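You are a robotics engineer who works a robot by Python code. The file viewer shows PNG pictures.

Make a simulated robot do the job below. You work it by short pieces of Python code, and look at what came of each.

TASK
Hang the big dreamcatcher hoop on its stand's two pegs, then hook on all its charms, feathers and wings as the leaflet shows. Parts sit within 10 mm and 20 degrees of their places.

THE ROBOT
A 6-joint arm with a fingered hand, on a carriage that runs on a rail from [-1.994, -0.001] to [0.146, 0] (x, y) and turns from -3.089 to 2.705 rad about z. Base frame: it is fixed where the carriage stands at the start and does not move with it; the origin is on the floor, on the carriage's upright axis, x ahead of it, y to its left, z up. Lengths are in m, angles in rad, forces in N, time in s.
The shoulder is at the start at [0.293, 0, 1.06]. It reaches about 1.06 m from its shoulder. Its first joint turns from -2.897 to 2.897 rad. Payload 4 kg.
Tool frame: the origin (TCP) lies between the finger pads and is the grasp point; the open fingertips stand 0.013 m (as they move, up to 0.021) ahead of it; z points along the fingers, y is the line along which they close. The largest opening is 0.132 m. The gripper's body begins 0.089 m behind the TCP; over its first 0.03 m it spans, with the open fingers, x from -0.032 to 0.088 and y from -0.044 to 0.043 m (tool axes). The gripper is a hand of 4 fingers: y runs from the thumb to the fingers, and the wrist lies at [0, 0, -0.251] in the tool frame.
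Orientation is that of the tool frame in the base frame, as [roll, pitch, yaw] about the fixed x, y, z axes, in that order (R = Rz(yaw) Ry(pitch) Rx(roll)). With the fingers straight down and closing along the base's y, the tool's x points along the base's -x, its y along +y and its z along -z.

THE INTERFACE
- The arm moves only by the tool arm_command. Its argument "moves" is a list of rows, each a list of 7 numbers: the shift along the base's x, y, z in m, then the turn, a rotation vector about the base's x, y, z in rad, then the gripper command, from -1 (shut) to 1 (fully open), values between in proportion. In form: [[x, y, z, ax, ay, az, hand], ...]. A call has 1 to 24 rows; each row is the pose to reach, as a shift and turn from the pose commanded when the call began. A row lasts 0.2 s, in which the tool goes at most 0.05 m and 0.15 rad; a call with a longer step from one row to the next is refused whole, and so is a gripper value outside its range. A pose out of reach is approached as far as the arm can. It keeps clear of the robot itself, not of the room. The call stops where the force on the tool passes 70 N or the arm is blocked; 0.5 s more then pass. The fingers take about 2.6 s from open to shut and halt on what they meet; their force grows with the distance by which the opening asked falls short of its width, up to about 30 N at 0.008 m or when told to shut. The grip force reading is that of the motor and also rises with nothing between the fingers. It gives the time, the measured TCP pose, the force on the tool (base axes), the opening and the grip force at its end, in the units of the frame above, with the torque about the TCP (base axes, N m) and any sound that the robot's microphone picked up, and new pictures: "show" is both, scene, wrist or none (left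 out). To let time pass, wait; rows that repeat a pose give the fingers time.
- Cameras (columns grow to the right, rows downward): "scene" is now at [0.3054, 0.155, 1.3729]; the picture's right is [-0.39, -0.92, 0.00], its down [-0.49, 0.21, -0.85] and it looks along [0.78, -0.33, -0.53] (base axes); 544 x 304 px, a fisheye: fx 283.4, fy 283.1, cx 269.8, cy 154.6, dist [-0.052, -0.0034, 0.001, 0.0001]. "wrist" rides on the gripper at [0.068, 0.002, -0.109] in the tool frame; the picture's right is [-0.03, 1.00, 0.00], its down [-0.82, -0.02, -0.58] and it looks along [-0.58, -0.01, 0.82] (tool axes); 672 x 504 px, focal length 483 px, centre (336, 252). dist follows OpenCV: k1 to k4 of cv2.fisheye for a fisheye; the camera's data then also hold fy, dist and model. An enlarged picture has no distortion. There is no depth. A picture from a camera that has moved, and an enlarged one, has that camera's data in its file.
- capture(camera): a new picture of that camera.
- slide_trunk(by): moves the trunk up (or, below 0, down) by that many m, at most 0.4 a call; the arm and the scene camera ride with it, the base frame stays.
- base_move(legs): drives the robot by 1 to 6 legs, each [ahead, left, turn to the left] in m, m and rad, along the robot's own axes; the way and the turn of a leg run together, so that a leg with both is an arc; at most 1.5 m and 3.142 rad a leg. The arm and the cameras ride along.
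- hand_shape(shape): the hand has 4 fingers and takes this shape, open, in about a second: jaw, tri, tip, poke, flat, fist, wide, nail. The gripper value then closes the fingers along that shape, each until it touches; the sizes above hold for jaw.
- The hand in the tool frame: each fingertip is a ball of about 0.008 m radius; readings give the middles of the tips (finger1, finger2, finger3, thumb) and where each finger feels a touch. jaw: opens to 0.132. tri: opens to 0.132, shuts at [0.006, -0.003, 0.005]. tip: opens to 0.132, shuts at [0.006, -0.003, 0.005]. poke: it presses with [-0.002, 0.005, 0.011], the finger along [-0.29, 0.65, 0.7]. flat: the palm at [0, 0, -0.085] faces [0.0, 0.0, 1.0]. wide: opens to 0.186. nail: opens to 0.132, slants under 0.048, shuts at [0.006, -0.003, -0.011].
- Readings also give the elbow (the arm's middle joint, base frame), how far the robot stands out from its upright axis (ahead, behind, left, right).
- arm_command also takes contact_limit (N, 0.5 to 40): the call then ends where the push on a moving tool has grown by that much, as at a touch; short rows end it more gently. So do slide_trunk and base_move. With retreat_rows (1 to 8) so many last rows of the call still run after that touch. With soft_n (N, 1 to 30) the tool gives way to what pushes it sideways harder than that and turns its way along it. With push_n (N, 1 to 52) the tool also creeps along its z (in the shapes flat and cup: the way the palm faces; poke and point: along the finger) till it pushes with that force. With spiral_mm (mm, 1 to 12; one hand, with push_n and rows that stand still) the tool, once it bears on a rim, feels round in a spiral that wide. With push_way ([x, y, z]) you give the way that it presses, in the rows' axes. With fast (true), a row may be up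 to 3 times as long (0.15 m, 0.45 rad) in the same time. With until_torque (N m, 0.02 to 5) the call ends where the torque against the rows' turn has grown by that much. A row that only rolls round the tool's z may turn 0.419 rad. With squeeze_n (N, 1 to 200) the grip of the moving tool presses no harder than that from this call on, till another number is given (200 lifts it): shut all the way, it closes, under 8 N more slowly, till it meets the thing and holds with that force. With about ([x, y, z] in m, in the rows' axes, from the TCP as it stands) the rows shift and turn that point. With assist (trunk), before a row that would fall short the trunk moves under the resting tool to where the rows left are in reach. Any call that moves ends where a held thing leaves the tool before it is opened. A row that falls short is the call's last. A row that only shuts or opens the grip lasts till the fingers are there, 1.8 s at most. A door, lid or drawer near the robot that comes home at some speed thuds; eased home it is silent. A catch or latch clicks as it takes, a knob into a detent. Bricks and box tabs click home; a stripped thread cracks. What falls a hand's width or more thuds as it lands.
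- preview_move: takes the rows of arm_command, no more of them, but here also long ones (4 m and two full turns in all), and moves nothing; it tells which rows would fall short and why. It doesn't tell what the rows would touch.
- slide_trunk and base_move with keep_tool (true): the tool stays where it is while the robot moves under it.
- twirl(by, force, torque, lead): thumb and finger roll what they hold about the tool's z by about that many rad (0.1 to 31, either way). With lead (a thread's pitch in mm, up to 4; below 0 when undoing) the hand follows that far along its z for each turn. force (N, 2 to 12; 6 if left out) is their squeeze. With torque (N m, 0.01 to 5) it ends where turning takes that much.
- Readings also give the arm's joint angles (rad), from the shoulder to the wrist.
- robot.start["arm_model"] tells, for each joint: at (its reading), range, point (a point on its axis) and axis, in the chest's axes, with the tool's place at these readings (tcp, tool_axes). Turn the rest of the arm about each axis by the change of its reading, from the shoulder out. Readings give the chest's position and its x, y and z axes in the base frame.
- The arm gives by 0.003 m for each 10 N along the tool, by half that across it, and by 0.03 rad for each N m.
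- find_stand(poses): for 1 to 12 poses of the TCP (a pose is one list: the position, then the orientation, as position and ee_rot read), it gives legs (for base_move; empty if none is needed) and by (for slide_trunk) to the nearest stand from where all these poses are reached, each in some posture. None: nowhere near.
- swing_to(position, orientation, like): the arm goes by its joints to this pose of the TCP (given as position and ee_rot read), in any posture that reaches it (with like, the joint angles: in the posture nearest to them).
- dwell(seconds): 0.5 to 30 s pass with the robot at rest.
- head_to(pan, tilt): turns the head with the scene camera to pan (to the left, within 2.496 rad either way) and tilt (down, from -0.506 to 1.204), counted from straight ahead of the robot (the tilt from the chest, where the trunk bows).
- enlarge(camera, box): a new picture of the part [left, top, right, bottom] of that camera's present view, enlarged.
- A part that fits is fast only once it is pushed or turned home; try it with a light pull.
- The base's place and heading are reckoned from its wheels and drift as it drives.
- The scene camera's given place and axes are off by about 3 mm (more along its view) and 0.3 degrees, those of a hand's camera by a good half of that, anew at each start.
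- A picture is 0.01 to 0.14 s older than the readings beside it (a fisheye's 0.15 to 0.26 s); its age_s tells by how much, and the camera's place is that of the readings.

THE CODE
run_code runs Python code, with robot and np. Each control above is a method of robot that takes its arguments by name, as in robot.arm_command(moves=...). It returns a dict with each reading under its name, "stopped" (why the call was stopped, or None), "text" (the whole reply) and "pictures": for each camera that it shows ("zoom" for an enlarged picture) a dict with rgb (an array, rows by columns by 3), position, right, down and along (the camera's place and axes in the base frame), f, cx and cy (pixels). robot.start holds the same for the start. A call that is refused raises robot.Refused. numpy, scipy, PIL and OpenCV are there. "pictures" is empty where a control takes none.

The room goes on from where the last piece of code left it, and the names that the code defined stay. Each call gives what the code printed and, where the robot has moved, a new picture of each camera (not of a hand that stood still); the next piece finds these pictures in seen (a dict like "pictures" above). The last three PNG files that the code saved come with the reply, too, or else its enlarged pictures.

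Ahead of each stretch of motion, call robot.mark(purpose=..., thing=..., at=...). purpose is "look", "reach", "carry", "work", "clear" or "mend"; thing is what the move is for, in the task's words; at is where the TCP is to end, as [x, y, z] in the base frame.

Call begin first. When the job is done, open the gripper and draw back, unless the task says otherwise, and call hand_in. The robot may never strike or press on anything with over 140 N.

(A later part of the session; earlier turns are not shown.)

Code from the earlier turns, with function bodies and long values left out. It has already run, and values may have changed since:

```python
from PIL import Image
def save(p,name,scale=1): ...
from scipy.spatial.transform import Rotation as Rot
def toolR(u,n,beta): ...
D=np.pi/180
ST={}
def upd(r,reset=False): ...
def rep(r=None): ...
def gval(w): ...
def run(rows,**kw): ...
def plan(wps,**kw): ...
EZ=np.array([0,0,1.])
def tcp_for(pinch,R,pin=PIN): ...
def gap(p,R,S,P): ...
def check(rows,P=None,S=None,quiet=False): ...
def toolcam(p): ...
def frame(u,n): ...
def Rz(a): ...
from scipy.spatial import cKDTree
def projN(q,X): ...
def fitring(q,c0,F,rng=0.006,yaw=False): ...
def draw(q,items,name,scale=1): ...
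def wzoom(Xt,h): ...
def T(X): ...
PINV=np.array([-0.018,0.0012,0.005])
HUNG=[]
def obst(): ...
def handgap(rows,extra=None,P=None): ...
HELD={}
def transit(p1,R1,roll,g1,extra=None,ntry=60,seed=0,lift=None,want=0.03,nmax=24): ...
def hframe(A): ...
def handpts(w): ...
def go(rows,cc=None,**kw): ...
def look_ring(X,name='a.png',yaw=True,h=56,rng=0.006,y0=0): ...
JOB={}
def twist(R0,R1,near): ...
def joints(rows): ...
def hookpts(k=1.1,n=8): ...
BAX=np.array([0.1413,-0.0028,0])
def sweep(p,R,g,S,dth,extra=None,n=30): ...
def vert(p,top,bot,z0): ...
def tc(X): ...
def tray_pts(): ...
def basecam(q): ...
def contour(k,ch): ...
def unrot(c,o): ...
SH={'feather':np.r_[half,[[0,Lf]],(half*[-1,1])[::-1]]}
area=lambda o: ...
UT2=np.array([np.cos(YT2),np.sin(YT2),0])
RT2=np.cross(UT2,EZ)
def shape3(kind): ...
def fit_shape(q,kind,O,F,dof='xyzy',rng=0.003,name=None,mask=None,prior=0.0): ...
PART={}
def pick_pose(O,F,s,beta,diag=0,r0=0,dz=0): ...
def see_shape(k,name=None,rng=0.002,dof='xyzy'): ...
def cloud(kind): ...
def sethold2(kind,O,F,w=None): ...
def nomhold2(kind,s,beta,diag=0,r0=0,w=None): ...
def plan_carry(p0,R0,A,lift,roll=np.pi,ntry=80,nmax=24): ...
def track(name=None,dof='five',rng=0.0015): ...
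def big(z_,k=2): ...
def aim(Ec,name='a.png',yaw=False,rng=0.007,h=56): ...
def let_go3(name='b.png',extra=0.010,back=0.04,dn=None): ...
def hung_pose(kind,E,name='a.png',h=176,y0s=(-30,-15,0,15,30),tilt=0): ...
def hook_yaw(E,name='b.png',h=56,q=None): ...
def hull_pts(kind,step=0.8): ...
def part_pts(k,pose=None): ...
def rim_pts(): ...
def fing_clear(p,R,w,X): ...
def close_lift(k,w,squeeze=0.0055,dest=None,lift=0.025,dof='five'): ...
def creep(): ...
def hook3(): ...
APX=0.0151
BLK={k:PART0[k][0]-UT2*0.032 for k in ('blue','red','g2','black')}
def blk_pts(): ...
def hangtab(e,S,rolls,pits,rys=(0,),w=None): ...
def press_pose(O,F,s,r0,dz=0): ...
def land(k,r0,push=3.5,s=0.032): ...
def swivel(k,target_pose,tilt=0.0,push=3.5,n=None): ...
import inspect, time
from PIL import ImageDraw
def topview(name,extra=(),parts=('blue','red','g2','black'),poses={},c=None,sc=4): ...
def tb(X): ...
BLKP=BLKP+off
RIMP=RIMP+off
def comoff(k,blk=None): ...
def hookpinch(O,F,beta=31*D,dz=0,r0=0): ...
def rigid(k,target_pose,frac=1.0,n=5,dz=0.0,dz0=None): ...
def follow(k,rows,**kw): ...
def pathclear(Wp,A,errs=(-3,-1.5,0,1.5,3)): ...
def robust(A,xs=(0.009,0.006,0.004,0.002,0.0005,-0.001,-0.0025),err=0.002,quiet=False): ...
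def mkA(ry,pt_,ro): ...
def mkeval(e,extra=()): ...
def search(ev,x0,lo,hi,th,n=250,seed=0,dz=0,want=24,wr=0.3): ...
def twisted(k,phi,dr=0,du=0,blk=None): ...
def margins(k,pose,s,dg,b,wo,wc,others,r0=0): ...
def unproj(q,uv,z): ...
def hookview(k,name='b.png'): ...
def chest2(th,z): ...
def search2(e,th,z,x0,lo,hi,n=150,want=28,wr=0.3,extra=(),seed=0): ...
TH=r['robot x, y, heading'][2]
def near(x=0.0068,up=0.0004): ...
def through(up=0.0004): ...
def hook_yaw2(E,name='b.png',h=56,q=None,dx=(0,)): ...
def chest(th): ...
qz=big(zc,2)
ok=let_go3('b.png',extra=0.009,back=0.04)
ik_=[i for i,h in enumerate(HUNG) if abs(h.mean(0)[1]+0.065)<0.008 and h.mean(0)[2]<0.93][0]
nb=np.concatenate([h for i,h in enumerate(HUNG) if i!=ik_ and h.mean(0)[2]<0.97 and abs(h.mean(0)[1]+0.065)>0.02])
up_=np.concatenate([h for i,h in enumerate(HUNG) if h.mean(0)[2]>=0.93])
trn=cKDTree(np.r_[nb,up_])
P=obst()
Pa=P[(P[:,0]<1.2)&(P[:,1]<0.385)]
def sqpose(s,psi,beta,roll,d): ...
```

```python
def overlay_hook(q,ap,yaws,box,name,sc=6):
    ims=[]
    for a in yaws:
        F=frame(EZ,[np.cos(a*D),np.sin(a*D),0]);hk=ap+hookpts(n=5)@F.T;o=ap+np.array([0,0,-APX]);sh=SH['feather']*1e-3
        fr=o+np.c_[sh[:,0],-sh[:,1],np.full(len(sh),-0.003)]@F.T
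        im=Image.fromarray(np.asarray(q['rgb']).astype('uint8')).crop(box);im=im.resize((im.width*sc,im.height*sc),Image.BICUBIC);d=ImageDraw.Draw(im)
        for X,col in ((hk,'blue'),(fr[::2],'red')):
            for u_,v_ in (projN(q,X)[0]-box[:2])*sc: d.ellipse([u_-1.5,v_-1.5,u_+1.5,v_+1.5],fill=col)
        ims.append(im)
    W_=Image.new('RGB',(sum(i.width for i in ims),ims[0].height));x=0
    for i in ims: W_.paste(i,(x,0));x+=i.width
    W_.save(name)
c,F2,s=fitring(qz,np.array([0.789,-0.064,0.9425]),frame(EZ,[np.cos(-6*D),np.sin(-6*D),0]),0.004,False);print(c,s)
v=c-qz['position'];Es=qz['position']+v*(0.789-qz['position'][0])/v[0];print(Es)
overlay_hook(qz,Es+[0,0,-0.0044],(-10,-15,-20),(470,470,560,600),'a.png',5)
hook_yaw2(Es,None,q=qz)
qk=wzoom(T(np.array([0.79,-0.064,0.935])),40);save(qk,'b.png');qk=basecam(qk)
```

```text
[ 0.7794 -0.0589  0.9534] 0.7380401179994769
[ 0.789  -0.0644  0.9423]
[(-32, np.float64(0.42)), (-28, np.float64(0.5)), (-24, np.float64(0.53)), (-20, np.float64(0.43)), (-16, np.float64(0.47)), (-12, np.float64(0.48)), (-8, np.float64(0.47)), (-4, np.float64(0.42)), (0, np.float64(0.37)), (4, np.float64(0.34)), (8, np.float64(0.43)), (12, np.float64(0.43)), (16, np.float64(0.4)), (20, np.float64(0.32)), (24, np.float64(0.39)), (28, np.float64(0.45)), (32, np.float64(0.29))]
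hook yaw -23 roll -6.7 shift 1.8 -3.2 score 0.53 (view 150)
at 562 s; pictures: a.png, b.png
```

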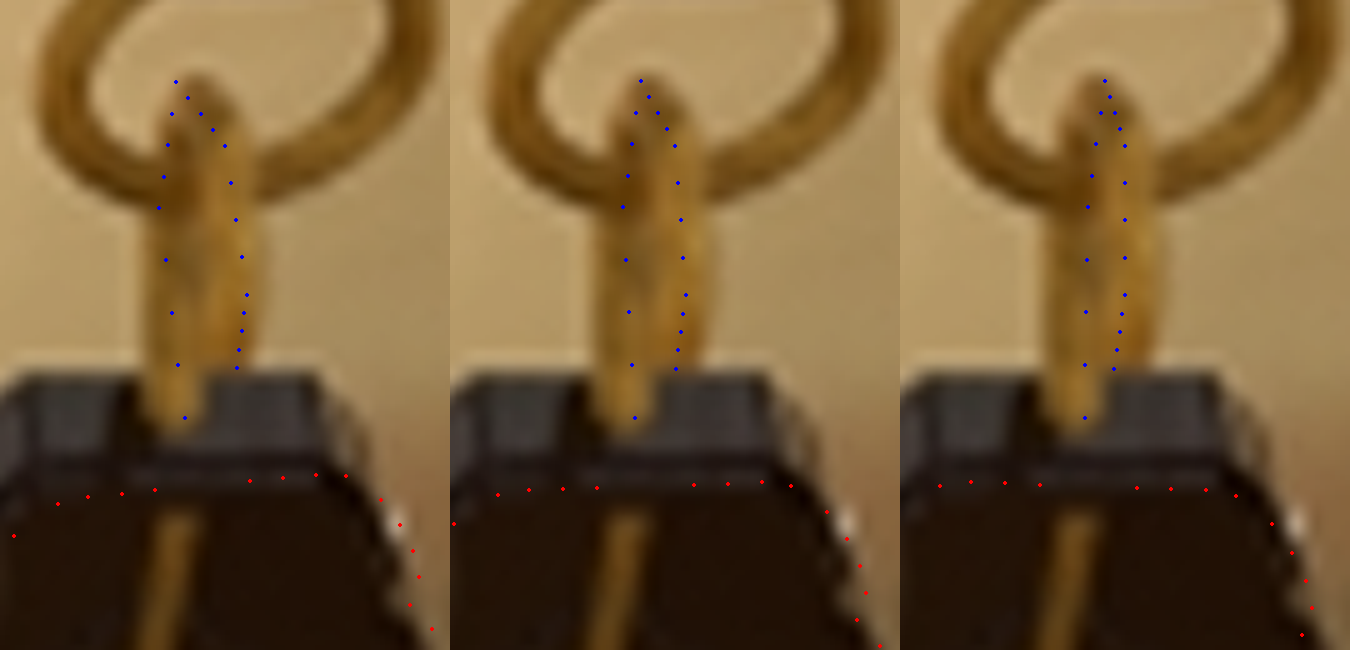

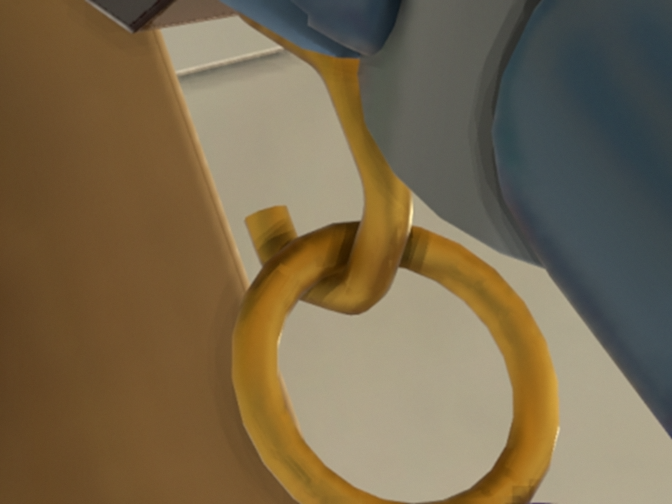

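```python
P=obst();Pa=P[(P[:,0]<1.2)&(P[:,1]<0.385)];O,F=PART['blue'];BH=24*D;ph,Rh=hookpinch(O,F,BH)
for th2 in (-0.1,-0.15):
  DT=th2-TH;Q_=Rz(-DT);S1=BAX+Rz(DT)@(ST['S']-BAX)
  for d_ in ((0.04,0.0,0.16),(0.04,0,0.20),(0.05,-0.02,0.20),(0.04,0,0.24)):
    pm=ph+d_;pp=BAX+Q_@(pm-BAX);o,pe_=sweep(pp,Q_@Rh,gval(0.02),ST['S'],DT)
    ap=np.array([gap(pm+(ph-pm)*s,Rh,S1,Pa)[:4].min() for s in np.linspace(0,1,6)]);print(th2,d_,pp.round(3),o.round(3),'descent',ap.round(3))
```

```text
-0.1 (0.04, 0.0, 0.16) [ 0.881 -0.045  0.996] [0.09  0.118 0.022 0.061 0.026] descent [0.081 0.071 0.061 0.052 0.046 0.034]
-0.1 (0.04, 0, 0.2) [ 0.881 -0.045  1.036] [0.108 0.138 0.04  0.063 0.03 ] descent [0.093 0.08  0.069 0.057 0.048 0.034]
-0.1 (0.05, -0.02, 0.2) [ 0.897 -0.06   1.036] [0.097 0.126 0.045 0.079 0.048] descent [0.102 0.088 0.073 0.06  0.049 0.034]
-0.1 (0.04, 0, 0.24) [ 0.881 -0.045  1.076] [0.124 0.156 0.06  0.065 0.03 ] descent [0.104 0.09  0.075 0.062 0.05  0.034]
-0.15 (0.04, 0.0, 0.16) [ 0.882 -0.008  0.996] [0.091 0.12  0.023 0.061 0.026] descent [0.083 0.074 0.064 0.056 0.05  0.037]
-0.15 (0.04, 0, 0.2) [ 0.882 -0.008  1.036] [0.109 0.14  0.04  0.063 0.031] descent [0.095 0.083 0.072 0.06  0.051 0.037]
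-0.15 (0.05, -0.02, 0.2) [ 0.899 -0.022  1.036] [0.099 0.129 0.046 0.079 0.048] descent [0.105 0.091 0.076 0.063 0.053 0.037]
-0.15 (0.04, 0, 0.24) [ 0.882 -0.008  1.076] [0.125 0.158 0.061 0.065 0.03 ] descent [0.104 0.092 0.078 0.065 0.053 0.037]
at 562 s; pictures: none, as the robot has not moved
```

```python
DT=-0.12-TH;Q_=Rz(-DT);pm=ph+[0.05,-0.015,0.20];pp=BAX+Q_@(pm-BAX);Rp=Q_@Rh
rows,cc,hh=transit(pp,Rp,twist(ST['cR'],Rp,-np.pi),gval(0.02),lift=[[0.03,0.01,0.03],[0.0,0.01,-0.04]],ntry=40,nmax=26,want=0.033)
print(cc[:,:4].min(1).round(3),hh.round(3));print(joints(rows)[[0,len(rows)//2,-1]].round(2),np.array([r_[0] for r_ in rows[::4]]).round(3).tolist())
o,pe_=sweep(pp,Rp,gval(0.02),ST['S'],DT);print(o.round(3));assert cc[:,:4].min()>0.028 and hh.min()>0.022 and o.min()>0.035
HELD['name']='blue wing';robot.mark(purpose='reach',thing='blue wing',at=list(map(float,ph)))
r=run(rows);rep();assert not r['stopped']
r=robot.base_move(legs=[[0,0,float(DT)]]);upd(r,True);TH=r['robot x, y, heading'][2];rep()
qw=toolcam(robot.capture(camera='wrist')['pictures']['wrist']);draw(qw,[(projN(qw,tb(np.r_[BLKP,RIMP[::3],part_pts('blue')[::3]]))[0],(255,0,0))],'a.png',1.5)
```

```text
26 rows; arm gaps [0.0459 0.0557 0.033  0.0776] bend 1.17..1.26 reach 0.626 hand gap mid 0.041 ends 0.035 0.060 via [[0.04, 0.11, 0.1], [-0.03, -0.03, -0.02]]
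[0.033 0.037 0.043 0.05  0.056 0.062 0.067 0.071 0.073 0.074 0.073 0.071 0.069 0.066 0.063 0.061 0.059 0.058 0.057 0.057 0.058 0.059 0.06  0.061
 0.062 0.063] [0.035 0.035 0.037 0.041 0.044 0.047 0.046 0.047 0.049 0.048 0.049 0.052 0.049 0.047 0.045 0.046 0.05  0.051 0.047 0.045 0.047 0.046 0.049 0.051
 0.055 0.06 ]
[[ 0.28  0.92  0.    1.58 -0.26  1.17  1.59  0.  ]
 [ 0.26  0.76  0.    1.57 -0.24  1.26 -0.3   0.  ]
 [ 0.31  0.71  0.    1.56 -0.26  1.23 -2.07  0.  ]] [[0.86, -0.019, 0.913], [0.869, 0.004, 0.939], [0.879, 0.015, 0.973], [0.882, -0.003, 1.001], [0.884, -0.031, 1.018], [0.889, -0.044, 1.029], [0.896, -0.041, 1.035]]
[0.099 0.129 0.045 0.077 0.046]
t 568.2 stop None p [0.8974, -0.0396, 1.0351] F [0.2, 0.7, 0.2] w 0.0202 gf 0.1 
  q [0.314, 0.709, 0.0, 1.559, -0.258, 1.234, -2.072] chest [0.365, 0.0572, 1.1795] elbow [0.6734, 0.0358, 1.4739] base [0.138, -0.0023, 0.243]
t 569.8 stop None p [0.8326, -0.3111, 1.0364] F [0.4, -0.9, 0.2] w 0.0202 gf 0.1 
  q [0.314, 0.709, 0.0, 1.559, -0.258, 1.234, -2.07] chest [0.3708, -0.0278, 1.1787] elbow [0.6467, -0.1585, 1.4744] base [0.1379, -0.0005, -0.123]
at 570 s; pictures: scene, wrist, a.png
```

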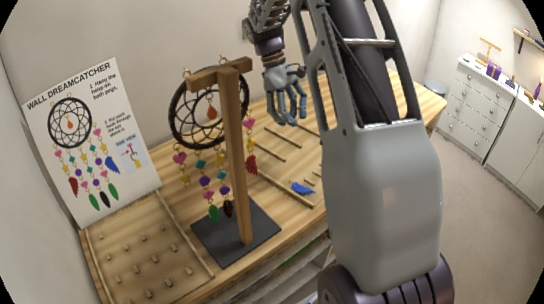

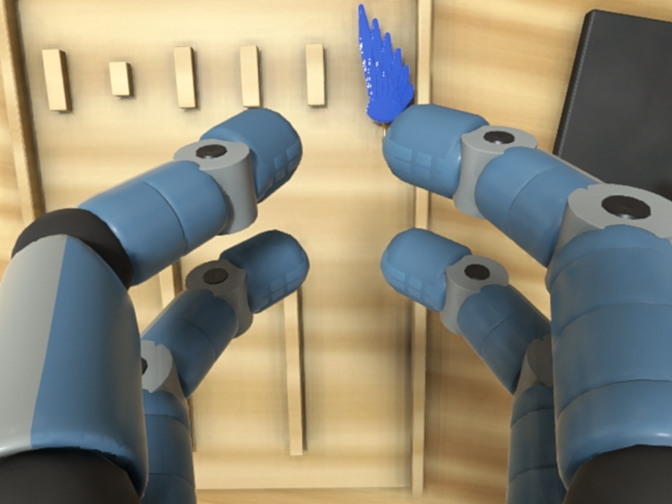

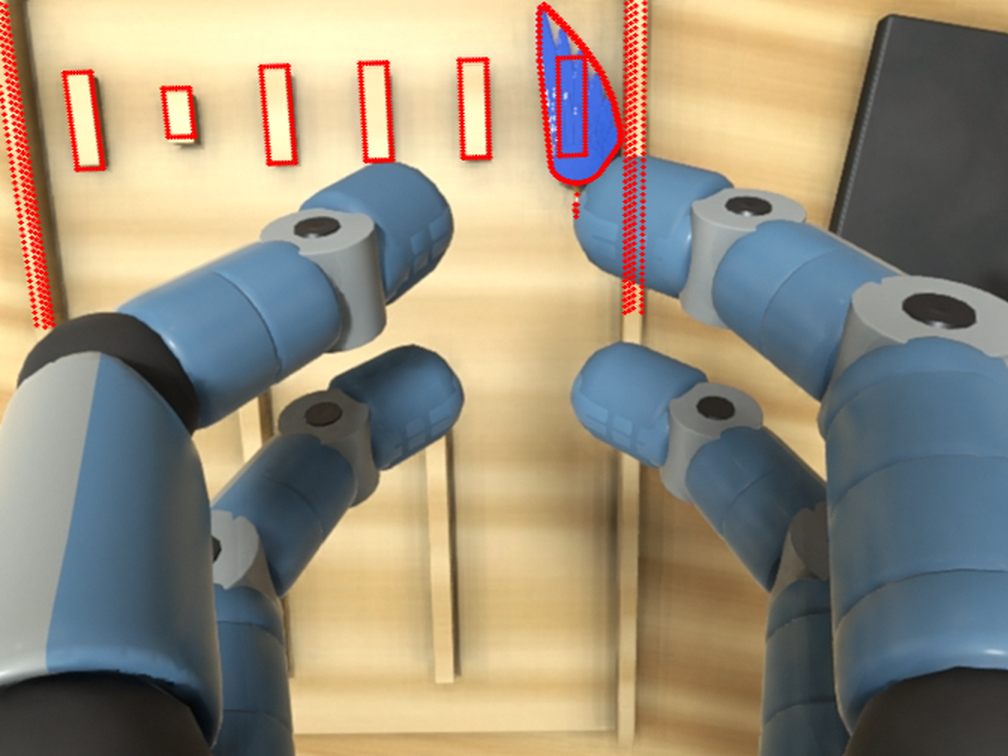

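```python
z=robot.enlarge(camera='scene',box=[160,125,270,235])['pictures']['zoom'];qz2=big(z,2);save(qz2,'c.png')
p0,R0=ST['cp'].copy(),ST['cR'].copy();p1=ph+[0,0,0.028];ss=np.arange(1,8)/7;ss=0.4*ss+0.6*(3*ss**2-2*ss**3);a_,b_=p0+[-0.01,0.003,-0.06],p1+[0,0,0.05];rv=Rot.from_matrix(Rh@R0.T).as_rotvec()
rows=[((1-s)**3*p0+3*s*(1-s)**2*a_+3*s*s*(1-s)*b_+s**3*p1,Rot.from_rotvec(rv*s).as_matrix()@R0,ST['g']) for s in ss];cc=check(rows,obst());print(handgap(rows).round(3))
r=go(rows+rows[-1:],cc);rep();print(r['fingertips'])
q,s=see_shape('blue','a.png',0.004);comoff('blue')
o3=toolcam(robot.enlarge(camera='wrist',box=[340,280,480,385])['pictures']['zoom']);draw(o3,[(projN(o3,tb(RIMP))[0],(255,0,0))],'b.png')
```

```text
7 rows; gaps upper/elbow/fore/hand [0.0537 0.0615 0.0482 0.0744] bend 0.85..1.20 reach 0.622
[0.099 0.097 0.092 0.081 0.076 0.064 0.05 ]
t 571.5 stop None p [0.7834, -0.2929, 0.8641] F [-0.2, 0.7, 0.4] w 0.0202 gf 0.0 
  q [0.319, 0.908, 0.0, 1.754, -0.328, 0.855, -1.941] chest [0.3707, -0.0278, 1.1787] elbow [0.6968, -0.1806, 1.4089] base [0.1379, -0.0004, -0.123]
[[0.0177, 0.0178, 0.0054], [-0.0178, 0.0192, 0.0051], [-0.0173, -0.0178, 0.0064], [0.0176, -0.0172, 0.0046]]
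blue at [ 0.7896 -0.2888  0.8204] change (r,u,n,.,.,yaw) [ 0.5  0.7 -2.4  0.   0.   0.4] score 0.86 | pinch in part (r,s,n) [-0.3 -8.2 31.4]
blue COM off block r -0.8 u 2.5 z 0.8204, twist 0.5
at 572 s; pictures: scene, wrist, c.png, a.png, b.png
```

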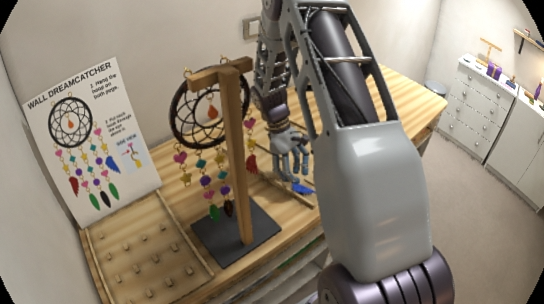

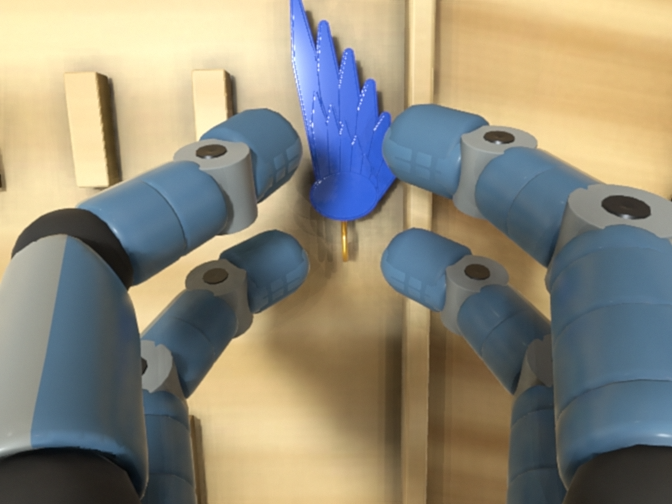

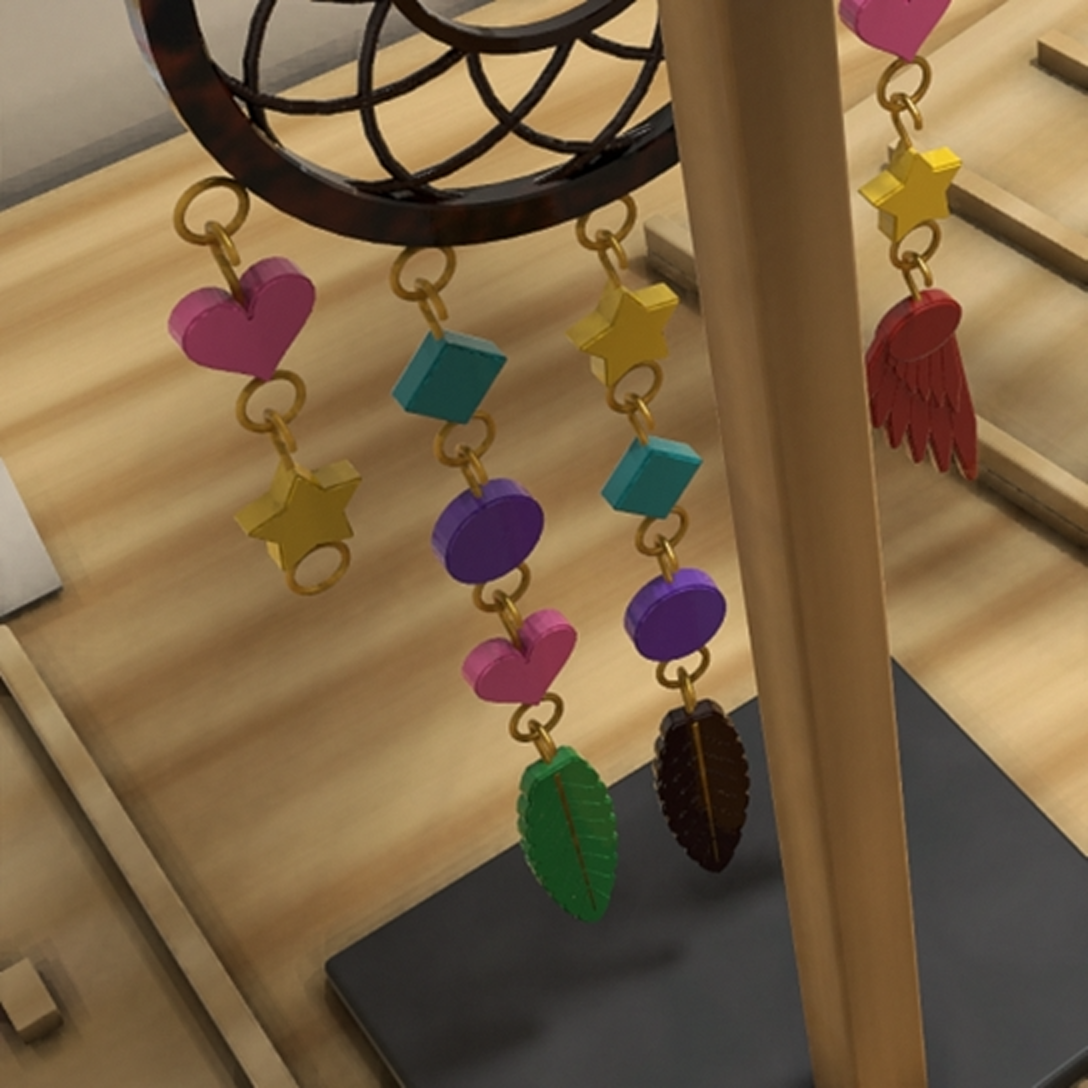

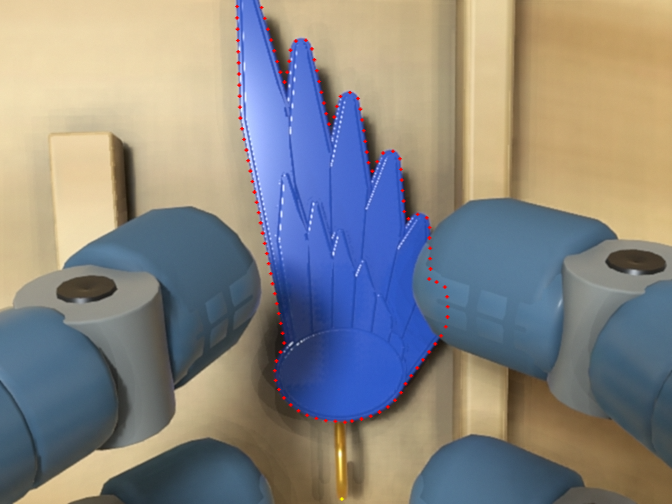

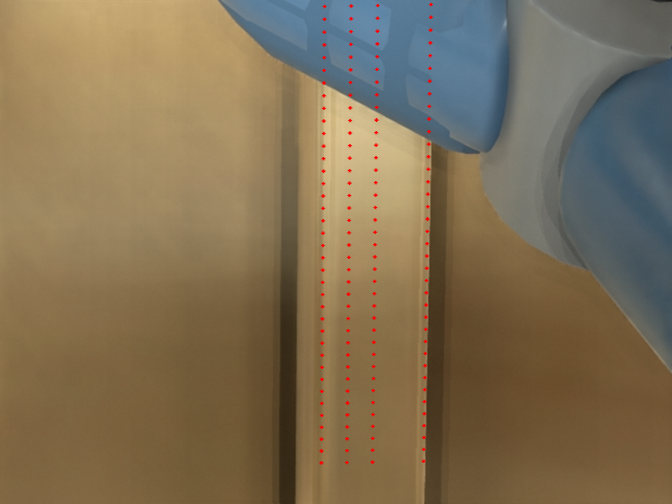

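```python
print(ST['cp'],ST['p'])
O,F=PART['blue'];O=np.r_[O[:2],0.8218];ph,Rh=hookpinch(O,F,BH,r0=0.0008)
print(fing_clear(ph+[0,0,0.007],Rh,0.0115,RIMP).round(1))
rows=plan([(ph+[0,0,0.007],Rh,gval(0.0115),0.006)]);rows+=[rows[-1]]
r=run(rows);rep();print(r['fingertips'],ST['cp'])
q,s=see_shape('blue','a.png',0.002);comoff('blue');hookview('blue')
o3=toolcam(robot.enlarge(camera='wrist',box=[340,280,480,385])['pictures']['zoom']);draw(o3,[(projN(o3,tb(RIMP))[0],(255,0,0))],'c.png')
```

```text
[ 0.7837 -0.2909  0.8637] [ 0.7834 -0.2929  0.8641]
[15.1  3.4 29.9 35. ]
t 573.0 stop None p [0.7841, -0.2923, 0.8417] F [0.0, -0.4, -0.1] w 0.012 gf 0.0 
  q [0.318, 0.953, 0.0, 1.737, -0.34, 0.826, -1.932] chest [0.3708, -0.0278, 1.1787] elbow [0.7062, -0.1867, 1.3929] base [0.1379, -0.0004, -0.123]
[[0.0181, 0.0126, 0.0044], [-0.0183, 0.0131, 0.005], [-0.0188, -0.0109, 0.0035], [0.0182, -0.0117, 0.0038]] [ 0.7846 -0.2918  0.8417]
blue at [ 0.7888 -0.2892  0.822 ] change (r,u,n,.,.,yaw) [ 0.2 -1.   1.6  0.   0.  -0.2] score 0.64 | pinch in part (r,s,n) [ 0.5 -9.8  7.8]
blue COM off block r -0.7 u 1.5 z 0.8220, twist 0.3
at 573 s; pictures: scene, wrist, a.png, b.png, c.png
```

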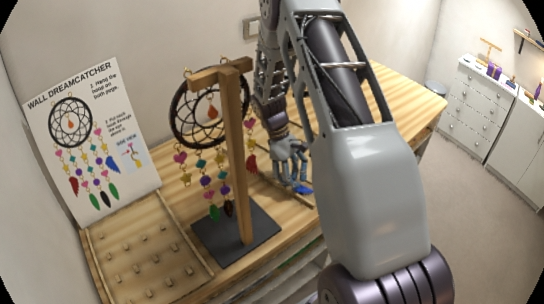

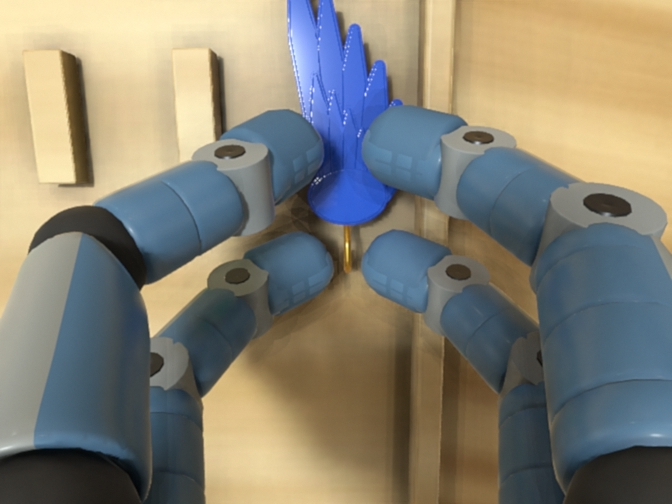

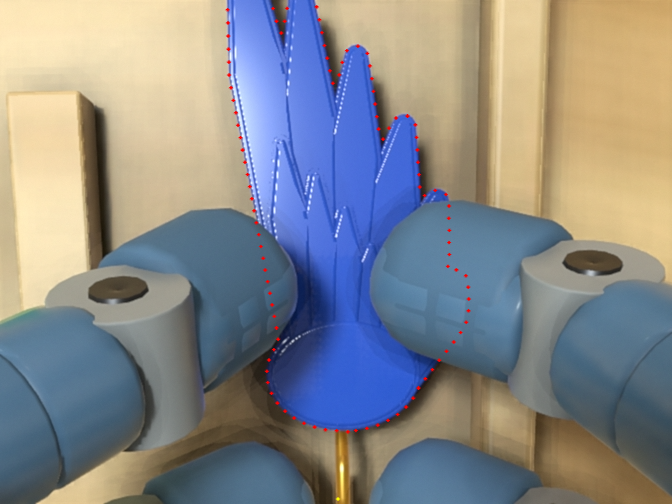

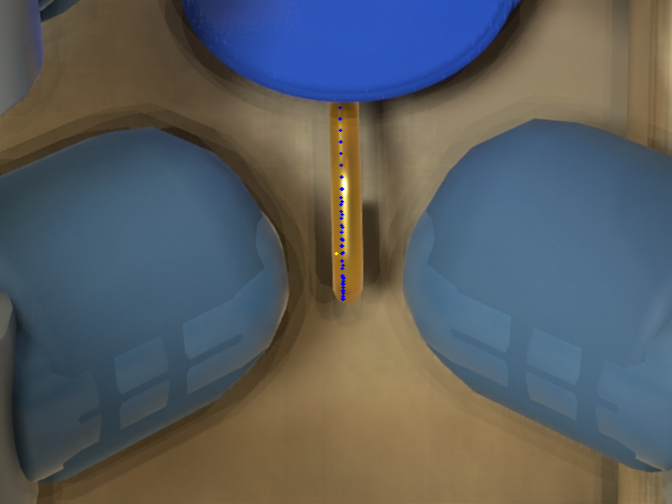

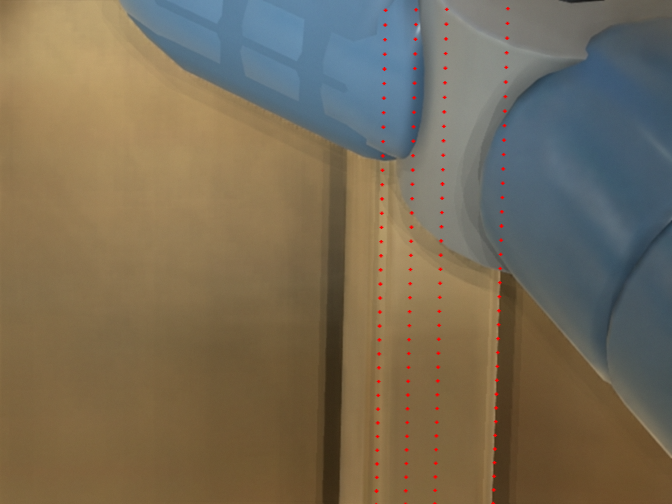

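```python
O,F=PART['blue'];ph,Rh=hookpinch(np.r_[O[:2],0.8222],F,BH,r0=0.0002);p0=ST['cp'].copy();print(ph-p0)
rows=[(p0*0.65+ph*0.35,Rh,gval(0.0115)),(p0*0.35+ph*0.65,Rh,gval(0.006)),(p0*0.1+ph*0.9,Rh,gval(0.006)),(ph,Rh,gval(0.006)),(ph,Rh,-1.),(ph,Rh,-1.),(ph,Rh,-1.)]
print([round(float(fing_clear(p,R,min((g+1)*0.066,0.0085),RIMP).min()),1) for p,R,g in rows])
r=run(rows,squeeze_n=5);rep();print(r['fingertips'],r.get('touch'))
q,s=see_shape('blue','a.png',0.002,'plane');comoff('blue');hookview('blue')
o2=wzoom(T(BLK['g1']),120);draw(o2,[(projN(o2,tb(BLKP))[0],(255,0,0))],'c.png')
```

```text
[-0.001   0.0001 -0.0066]
[2.9, 2.4, 1.2, 0.8, 3.0, 3.0, 3.0]
t 574.8 stop None p [0.7816, -0.2916, 0.8352] F [0.5, -0.8, -0.1] w 0.0015 gf 5.1 
  q [0.319, 0.963, 0.0, 1.738, -0.346, 0.815, -1.927] chest [0.3708, -0.0278, 1.1787] elbow [0.7063, -0.1862, 1.3874] base [0.1379, -0.0004, -0.123]
[[0.0183, 0.0052, 0.0045], [-0.0178, 0.0054, 0.0039], [-0.0186, -0.0054, 0.0041], [0.0178, -0.006, 0.0045]] [None, [-0.0182, 0.0014, 0.0013], [-0.0175, -0.0006, 0.0009], None]
blue at [ 0.7897 -0.2896  0.822 ] change (r,u,n,.,.,yaw) [ 0.3  0.8  0.   0.   0.  -0.5] score 0.61 | pinch in part (r,s,n) [-0.4 -8.1  1.2]
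blue COM off block r -0.5 u 2.4 z 0.8220, twist -0.3
at 575 s; pictures: scene, wrist, a.png, b.png, c.png
```

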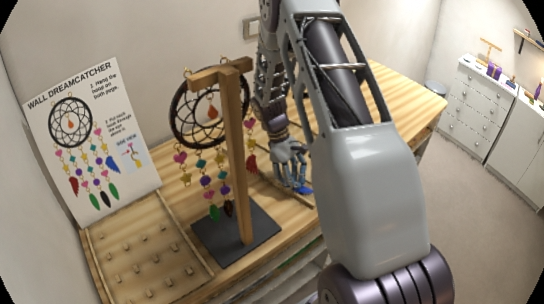

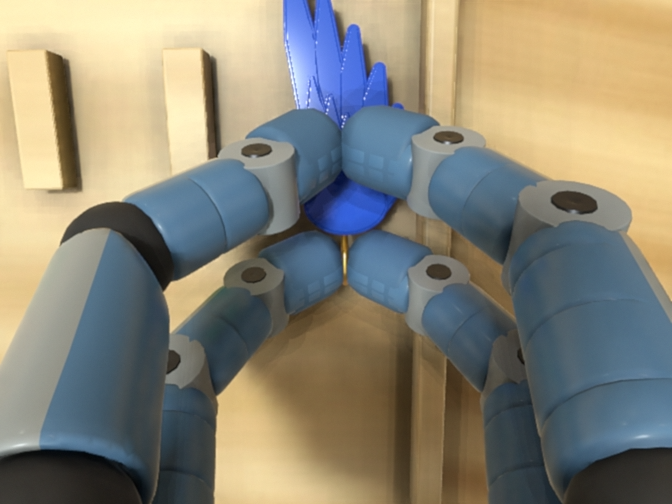

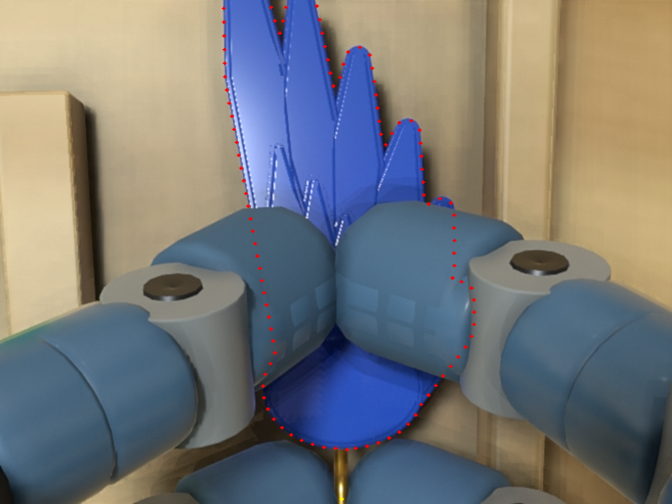

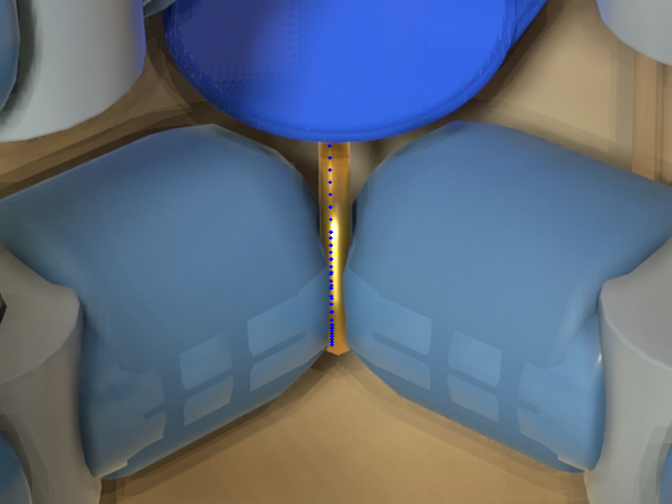

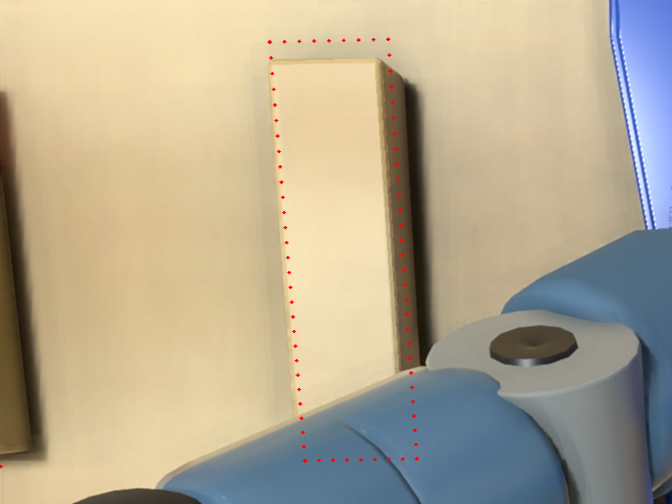

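```python
O,F=PART['blue'];qa=wzoom(T(O-F[:,1]*0.03),176);O_,F_,x_,s_=fit_shape(qa,'blue',T(O),ST['cR'].T@F,'full',0.001);print('full fit before',x_.round(1),s_)
sh=RT2*0.0008+UT2*0.0012;m_=np.linalg.norm(BLKP-BLK['g1'],axis=1)<0.024;BLKP[m_]+=sh;BLK['g1']=BLK['g1']+sh
for phi,dr,du in ((0,0,0),(-10,0,0),(-15,0,3),(-20,0,0),(-20,0,6),(-25,0,6)):
    TG=twisted('blue',phi,dr*1e-3,du*1e-3,'g1');p,R=pick_pose(*TG,0.021,31*D,-3*D,-0.0037,0);print(phi,dr,du,[fing_clear(p,R,w,BLKP).round(1)[1:3] for w in (0.039,0.030)],gap(p,R,ST['S'],P)[:4].min().round(3))
robot.mark(purpose='carry',thing='blue wing',at=list(map(float,hookpinch(*twisted('blue',-15,0,0,'g1'),BH)[0])))
p0,R0=ST['cp'].copy(),ST['cR'].copy();Z0=p0[2];ZM=ST['p'][2]
r=follow('blue',[(p0+[0,0,d_]+RT2*d_*0.25,R0,-1.) for d_ in (0.002,0.006,0.010,0.010)]);rep();print(r['fingertips'],r.get('touch'))
time.sleep(0.4);O,F=PART['blue'];qb=wzoom(T(O-F[:,1]*0.03),176);O_,F_,x_,s_=fit_shape(qb,'blue',T(O),ST['cR'].T@F,'full',0.001,'a.png');print('full fit after',x_.round(1),s_)
save(qa,'b.png')
```

```text
full fit before [-0.1 -0.   0.5  3.3  3.6  0.2] 0.6084358023307597
0 0 0 [array([-0.2,  4.3]), array([2.9, 5.8])] 0.039
-10 0 0 [array([1.5, 2.7]), array([4.8, 5.8])] 0.046
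-15 0 3 [array([2.9, 2.2]), array([6.4, 5.2])] 0.049
-20 0 0 [array([4.4, 1.9]), array([7.8, 4.7])] 0.055
-20 0 6 [array([6.1, 1.9]), array([8.2, 4.7])] 0.052
-25 0 6 [array([8.7, 1.7]), array([7.1, 4.5])] 0.057
t 575.9 stop None p [0.7844, -0.2947, 0.844] F [0.2, 0.3, 0.6] w 0.0015 gf 5.0 
  q [0.321, 0.949, 0.0, 1.737, -0.34, 0.831, -1.936] chest [0.3707, -0.0278, 1.1787] elbow [0.6991, -0.1856, 1.3925] base [0.1379, -0.0004, -0.123]
[[0.0183, 0.0052, 0.0045], [-0.0178, 0.0054, 0.0039], [-0.0186, -0.0054, 0.0041], [0.0178, -0.006, 0.0045]] [None, [-0.0181, 0.0015, 0.0008], [-0.0182, -0.0007, 0.0015], None]
full fit after [-0.7  1.4 -1.8 13.9  4.7 -0.3] 0.65045537562772
at 576 s; pictures: scene, wrist, a.png, b.png
```

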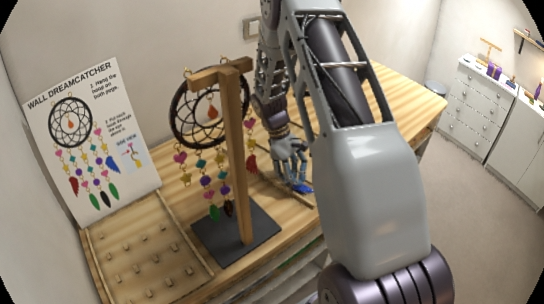

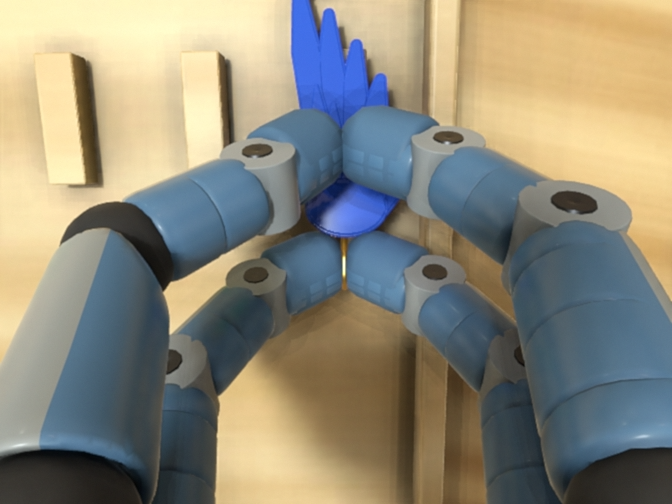

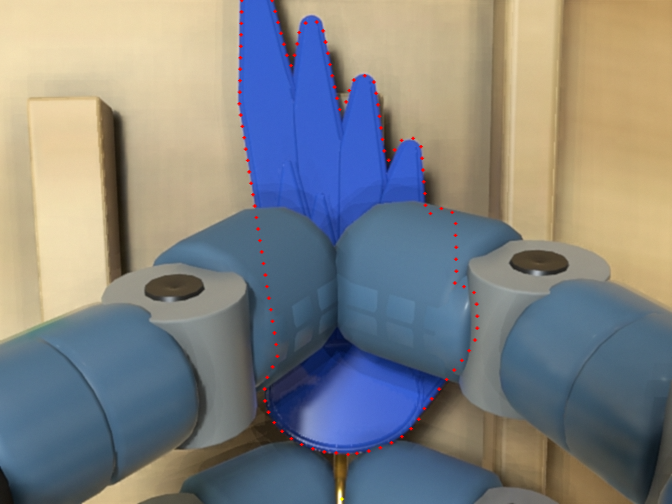

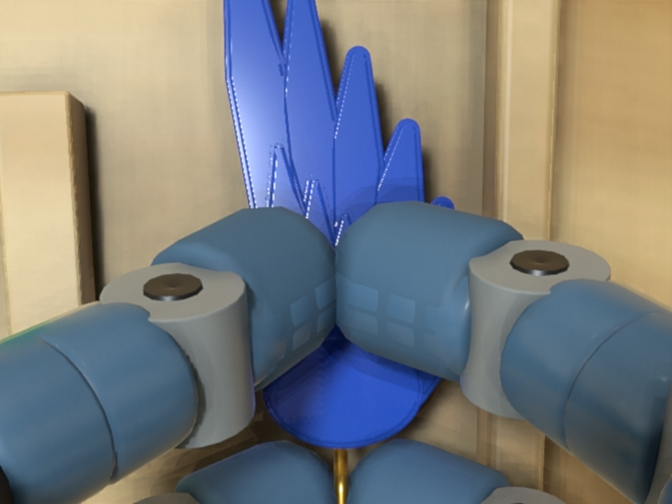

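```python
robot.mark(purpose='mend',thing='blue wing',at=list(map(float,np.r_[ST['cp'][:2],Z0-0.0025])))
p0,R0=ST['cp'].copy(),ST['cR'].copy();pz=lambda z:np.r_[p0[:2],z]
r=follow('blue',[(pz(Z0+0.005),R0,-1.),(pz(Z0+0.001),R0,-1.),(pz(Z0-0.0003),R0,-1.)])
O,F=PART['blue'];PART['blue']=(np.r_[O[:2],0.8205],F)
r=run([(pz(Z0-0.0003),R0,gval(0.006)),(pz(Z0-0.0015),R0,gval(0.006)),(pz(Z0-0.0022),R0,gval(0.006)),(pz(Z0-0.0022),R0,gval(0.006))]);rep();print(r['fingertips'],r.get('touch'),'was z',ZM)
q,s=see_shape('blue','a.png',0.002,'xyzy');comoff('blue');hookview('blue')
```

```text
t 578.2 stop None p [0.7836, -0.295, 0.8332] F [-0.6, -0.8, 2.2] w 0.0054 gf 0.2 
  q [0.323, 0.97, 0.0, 1.731, -0.346, 0.813, -1.932] chest [0.3707, -0.0278, 1.1787] elbow [0.7071, -0.189, 1.3848] base [0.1379, -0.0004, -0.123]
[[0.0187, 0.0115, 0.005], [-0.0184, 0.0094, 0.005], [-0.0174, -0.0115, 0.0053], [0.0183, -0.0114, 0.0052]] [None, [-0.0204, 0.0251, 0.0011], None, None] was z 0.8352
blue at [ 0.7904 -0.2918  0.8228] change (r,u,n,.,.,yaw) [-0.3  0.3  2.3  0.   0.  -0.3] score 0.59 | pinch in part (r,s,n) [-0.3 -7.8 -1.8]
blue COM off block r 1.8 u 2.7 z 0.8228, twist -0.5
at 578 s; pictures: scene, wrist, a.png, b.png
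```

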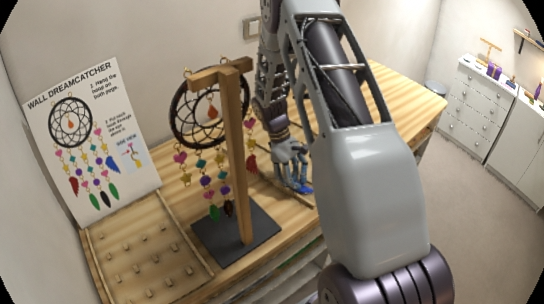

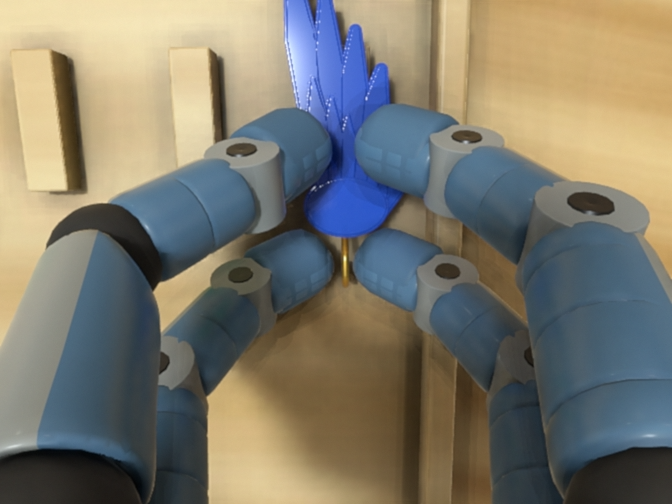

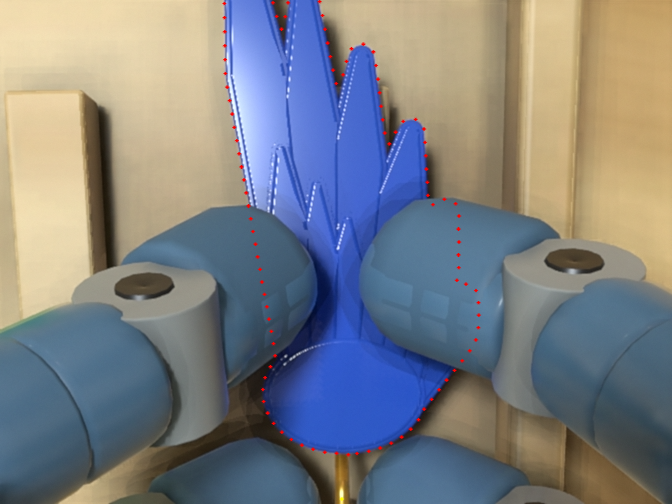

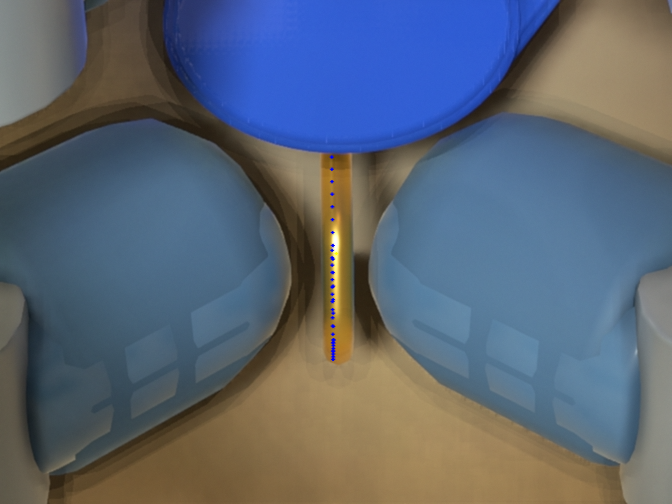

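```python
p0,R0=ST['cp'].copy(),ST['cR'].copy();p0=p0+[0,0,0.0005]
r=run([(p0,R0,-1.)]*3,squeeze_n=10);rep();print(r['fingertips'],r.get('touch'))
q,s=see_shape('blue',None,0.002,'plane');hookview('blue','c.png');O,F=PART['blue'];qa=wzoom(T(O-F[:,1]*0.03),176);save(qa,'b.png');O_,F_,x_,s_=fit_shape(qa,'blue',T(O),ST['cR'].T@F,'full',0.001);print('full fit before',x_.round(1),s_)
t=r.get('touch');assert t and t[1] and t[2] and abs(t[1][1])<0.005
robot.mark(purpose='carry',thing='blue wing',at=list(map(float,hookpinch(*twisted('blue',-15,0,0,'g1'),BH)[0])))
Z0=p0[2];ZM=ST['p'][2]
r=follow('blue',[(p0+[0,0,d_],R0,-1.) for d_ in (0.002,0.006,0.011,0.011)]);rep();print(r['fingertips'],r.get('touch'))
time.sleep(0.4);O,F=PART['blue'];qb=wzoom(T(O-F[:,1]*0.03),176);O_,F_,x_,s_=fit_shape(qb,'blue',T(O),ST['cR'].T@F,'full',0.001,'a.png');print('full fit after',x_.round(1),s_)
```

```text
t 579.2 stop None p [0.7845, -0.2941, 0.8326] F [0.4, 0.4, 0.0] w 0.0 gf 9.8 
  q [0.321, 0.974, 0.0, 1.726, -0.346, 0.815, -1.93] chest [0.3708, -0.0278, 1.1787] elbow [0.7067, -0.1877, 1.3837] base [0.1379, -0.0004, -0.123]
[[0.0181, 0.0054, 0.0048], [-0.0179, 0.0048, 0.004], [-0.0177, -0.005, 0.0035], [0.0176, -0.0054, 0.0043]] [None, [-0.019, 0.0009, 0.0039], [-0.0202, -0.0019, 0.0042], None]
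blue at [ 0.791  -0.2917  0.8228] change (r,u,n,.,.,yaw) [0.1 0.6 0.  0.  0.  0.1] score 0.59 | pinch in part (r,s,n) [-0.3 -7.2 -1.3]
full fit before [-0.  -0.2  0.9  3.9  1.2 -0.1] 0.6028920888463817
t 580.1 stop None p [0.7834, -0.2936, 0.8433] F [-0.6, -0.1, 0.0] w 0.0 gf 9.6 
  q [0.321, 0.949, 0.0, 1.738, -0.342, 0.827, -1.934] chest [0.3706, -0.0278, 1.1788] elbow [0.7015, -0.1883, 1.394] base [0.1379, -0.0004, -0.123]
[[0.0181, 0.0054, 0.0048], [-0.0179, 0.0048, 0.004], [-0.0177, -0.005, 0.0035], [0.0176, -0.0054, 0.0043]] [None, [-0.0188, 0.001, 0.0036], [-0.0188, -0.001, 0.0035], None]
full fit after [ 0.2  0.2  1.4 11.7 -3.7 -0.8] 0.6060468513490325
at 580 s; pictures: scene, wrist, c.png, b.png, a.png
```

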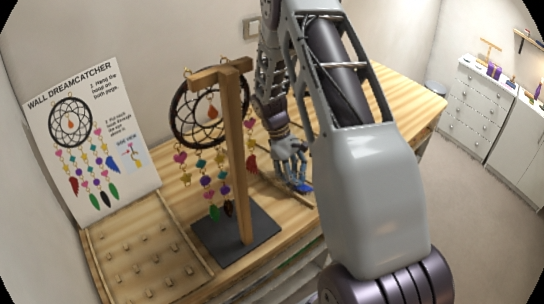

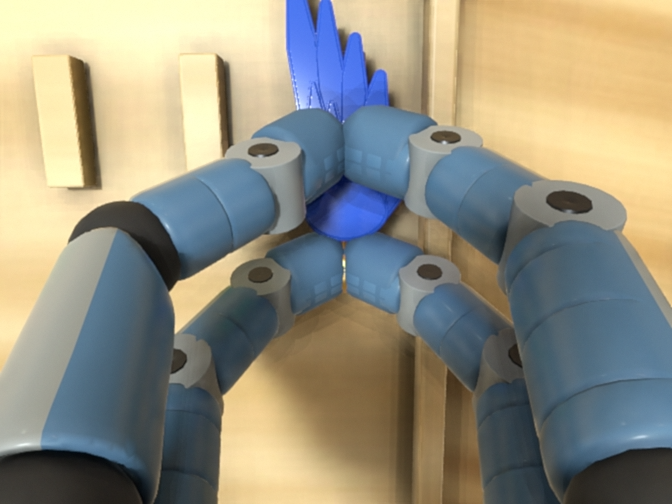

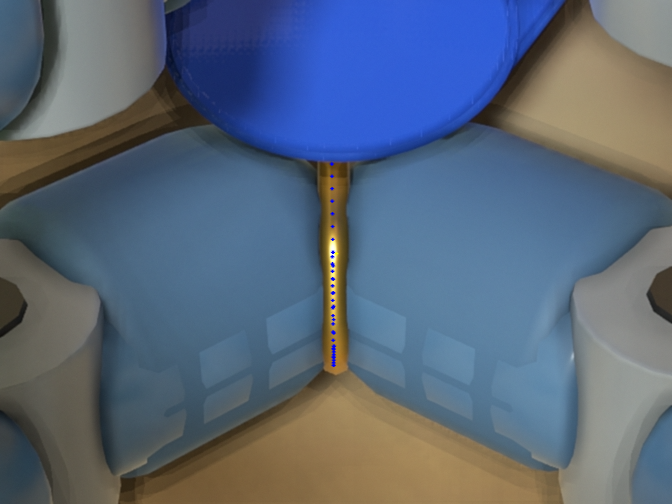

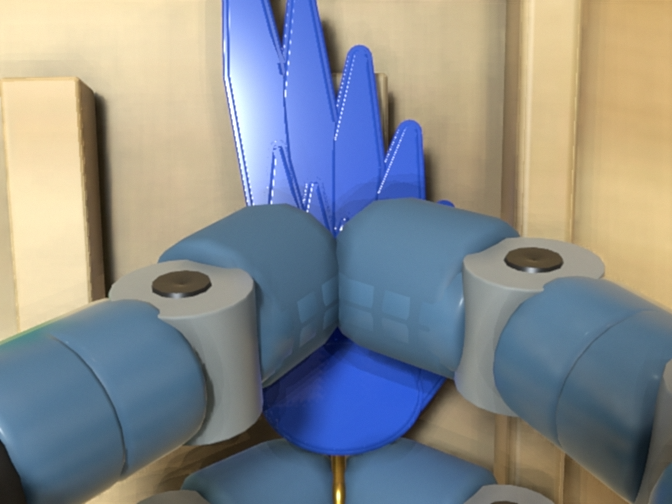

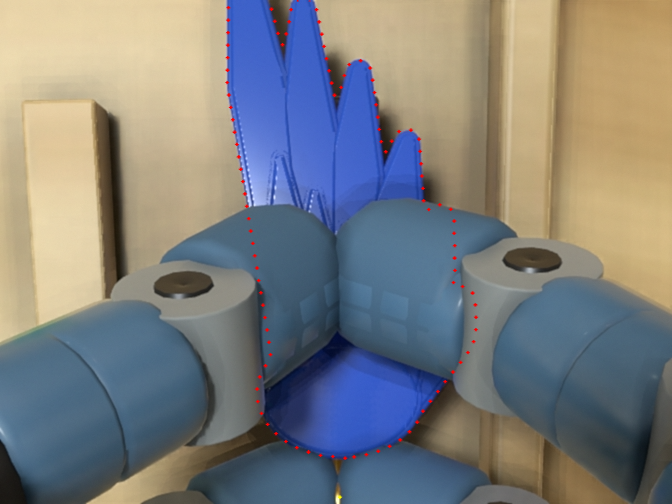

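```python
p0,R0=ST['cp'].copy(),ST['cR'].copy()
r=follow('blue',[(p0+[0,0,d_],R0,-1.) for d_ in (0.004,0.008,0.008)]);rep();print(r['fingertips'],r.get('touch'))
time.sleep(0.4);O,F=PART['blue'];qb=wzoom(T(O-F[:,1]*0.03),176);O_,F_,x_,s_=fit_shape(qb,'blue',T(O),ST['cR'].T@F,'full',0.001,'a.png');print('full fit after',x_.round(1),s_)
z=robot.enlarge(camera='scene',box=[275,160,325,210])['pictures']['zoom'];save(z,'b.png',1.5)
```

```text
t 581.0 stop None p [0.783, -0.2951, 0.8518] F [-0.3, -0.3, -0.8] w 0.0 gf 10.5 
  q [0.321, 0.934, 0.0, 1.744, -0.339, 0.838, -1.939] chest [0.3708, -0.0278, 1.1787] elbow [0.6991, -0.1856, 1.3992] base [0.1379, -0.0004, -0.123]
[[0.0181, 0.0054, 0.0048], [-0.0179, 0.0048, 0.004], [-0.0177, -0.005, 0.0035], [0.0176, -0.0054, 0.0043]] [None, [-0.0188, 0.0008, 0.0038], [-0.0194, -0.0012, 0.0036], None]
full fit after [-0.   0.5 -0.4  9.4  0.5 -0.1] 0.6161167851840528
at 581 s; pictures: scene, wrist, a.png, b.png
```

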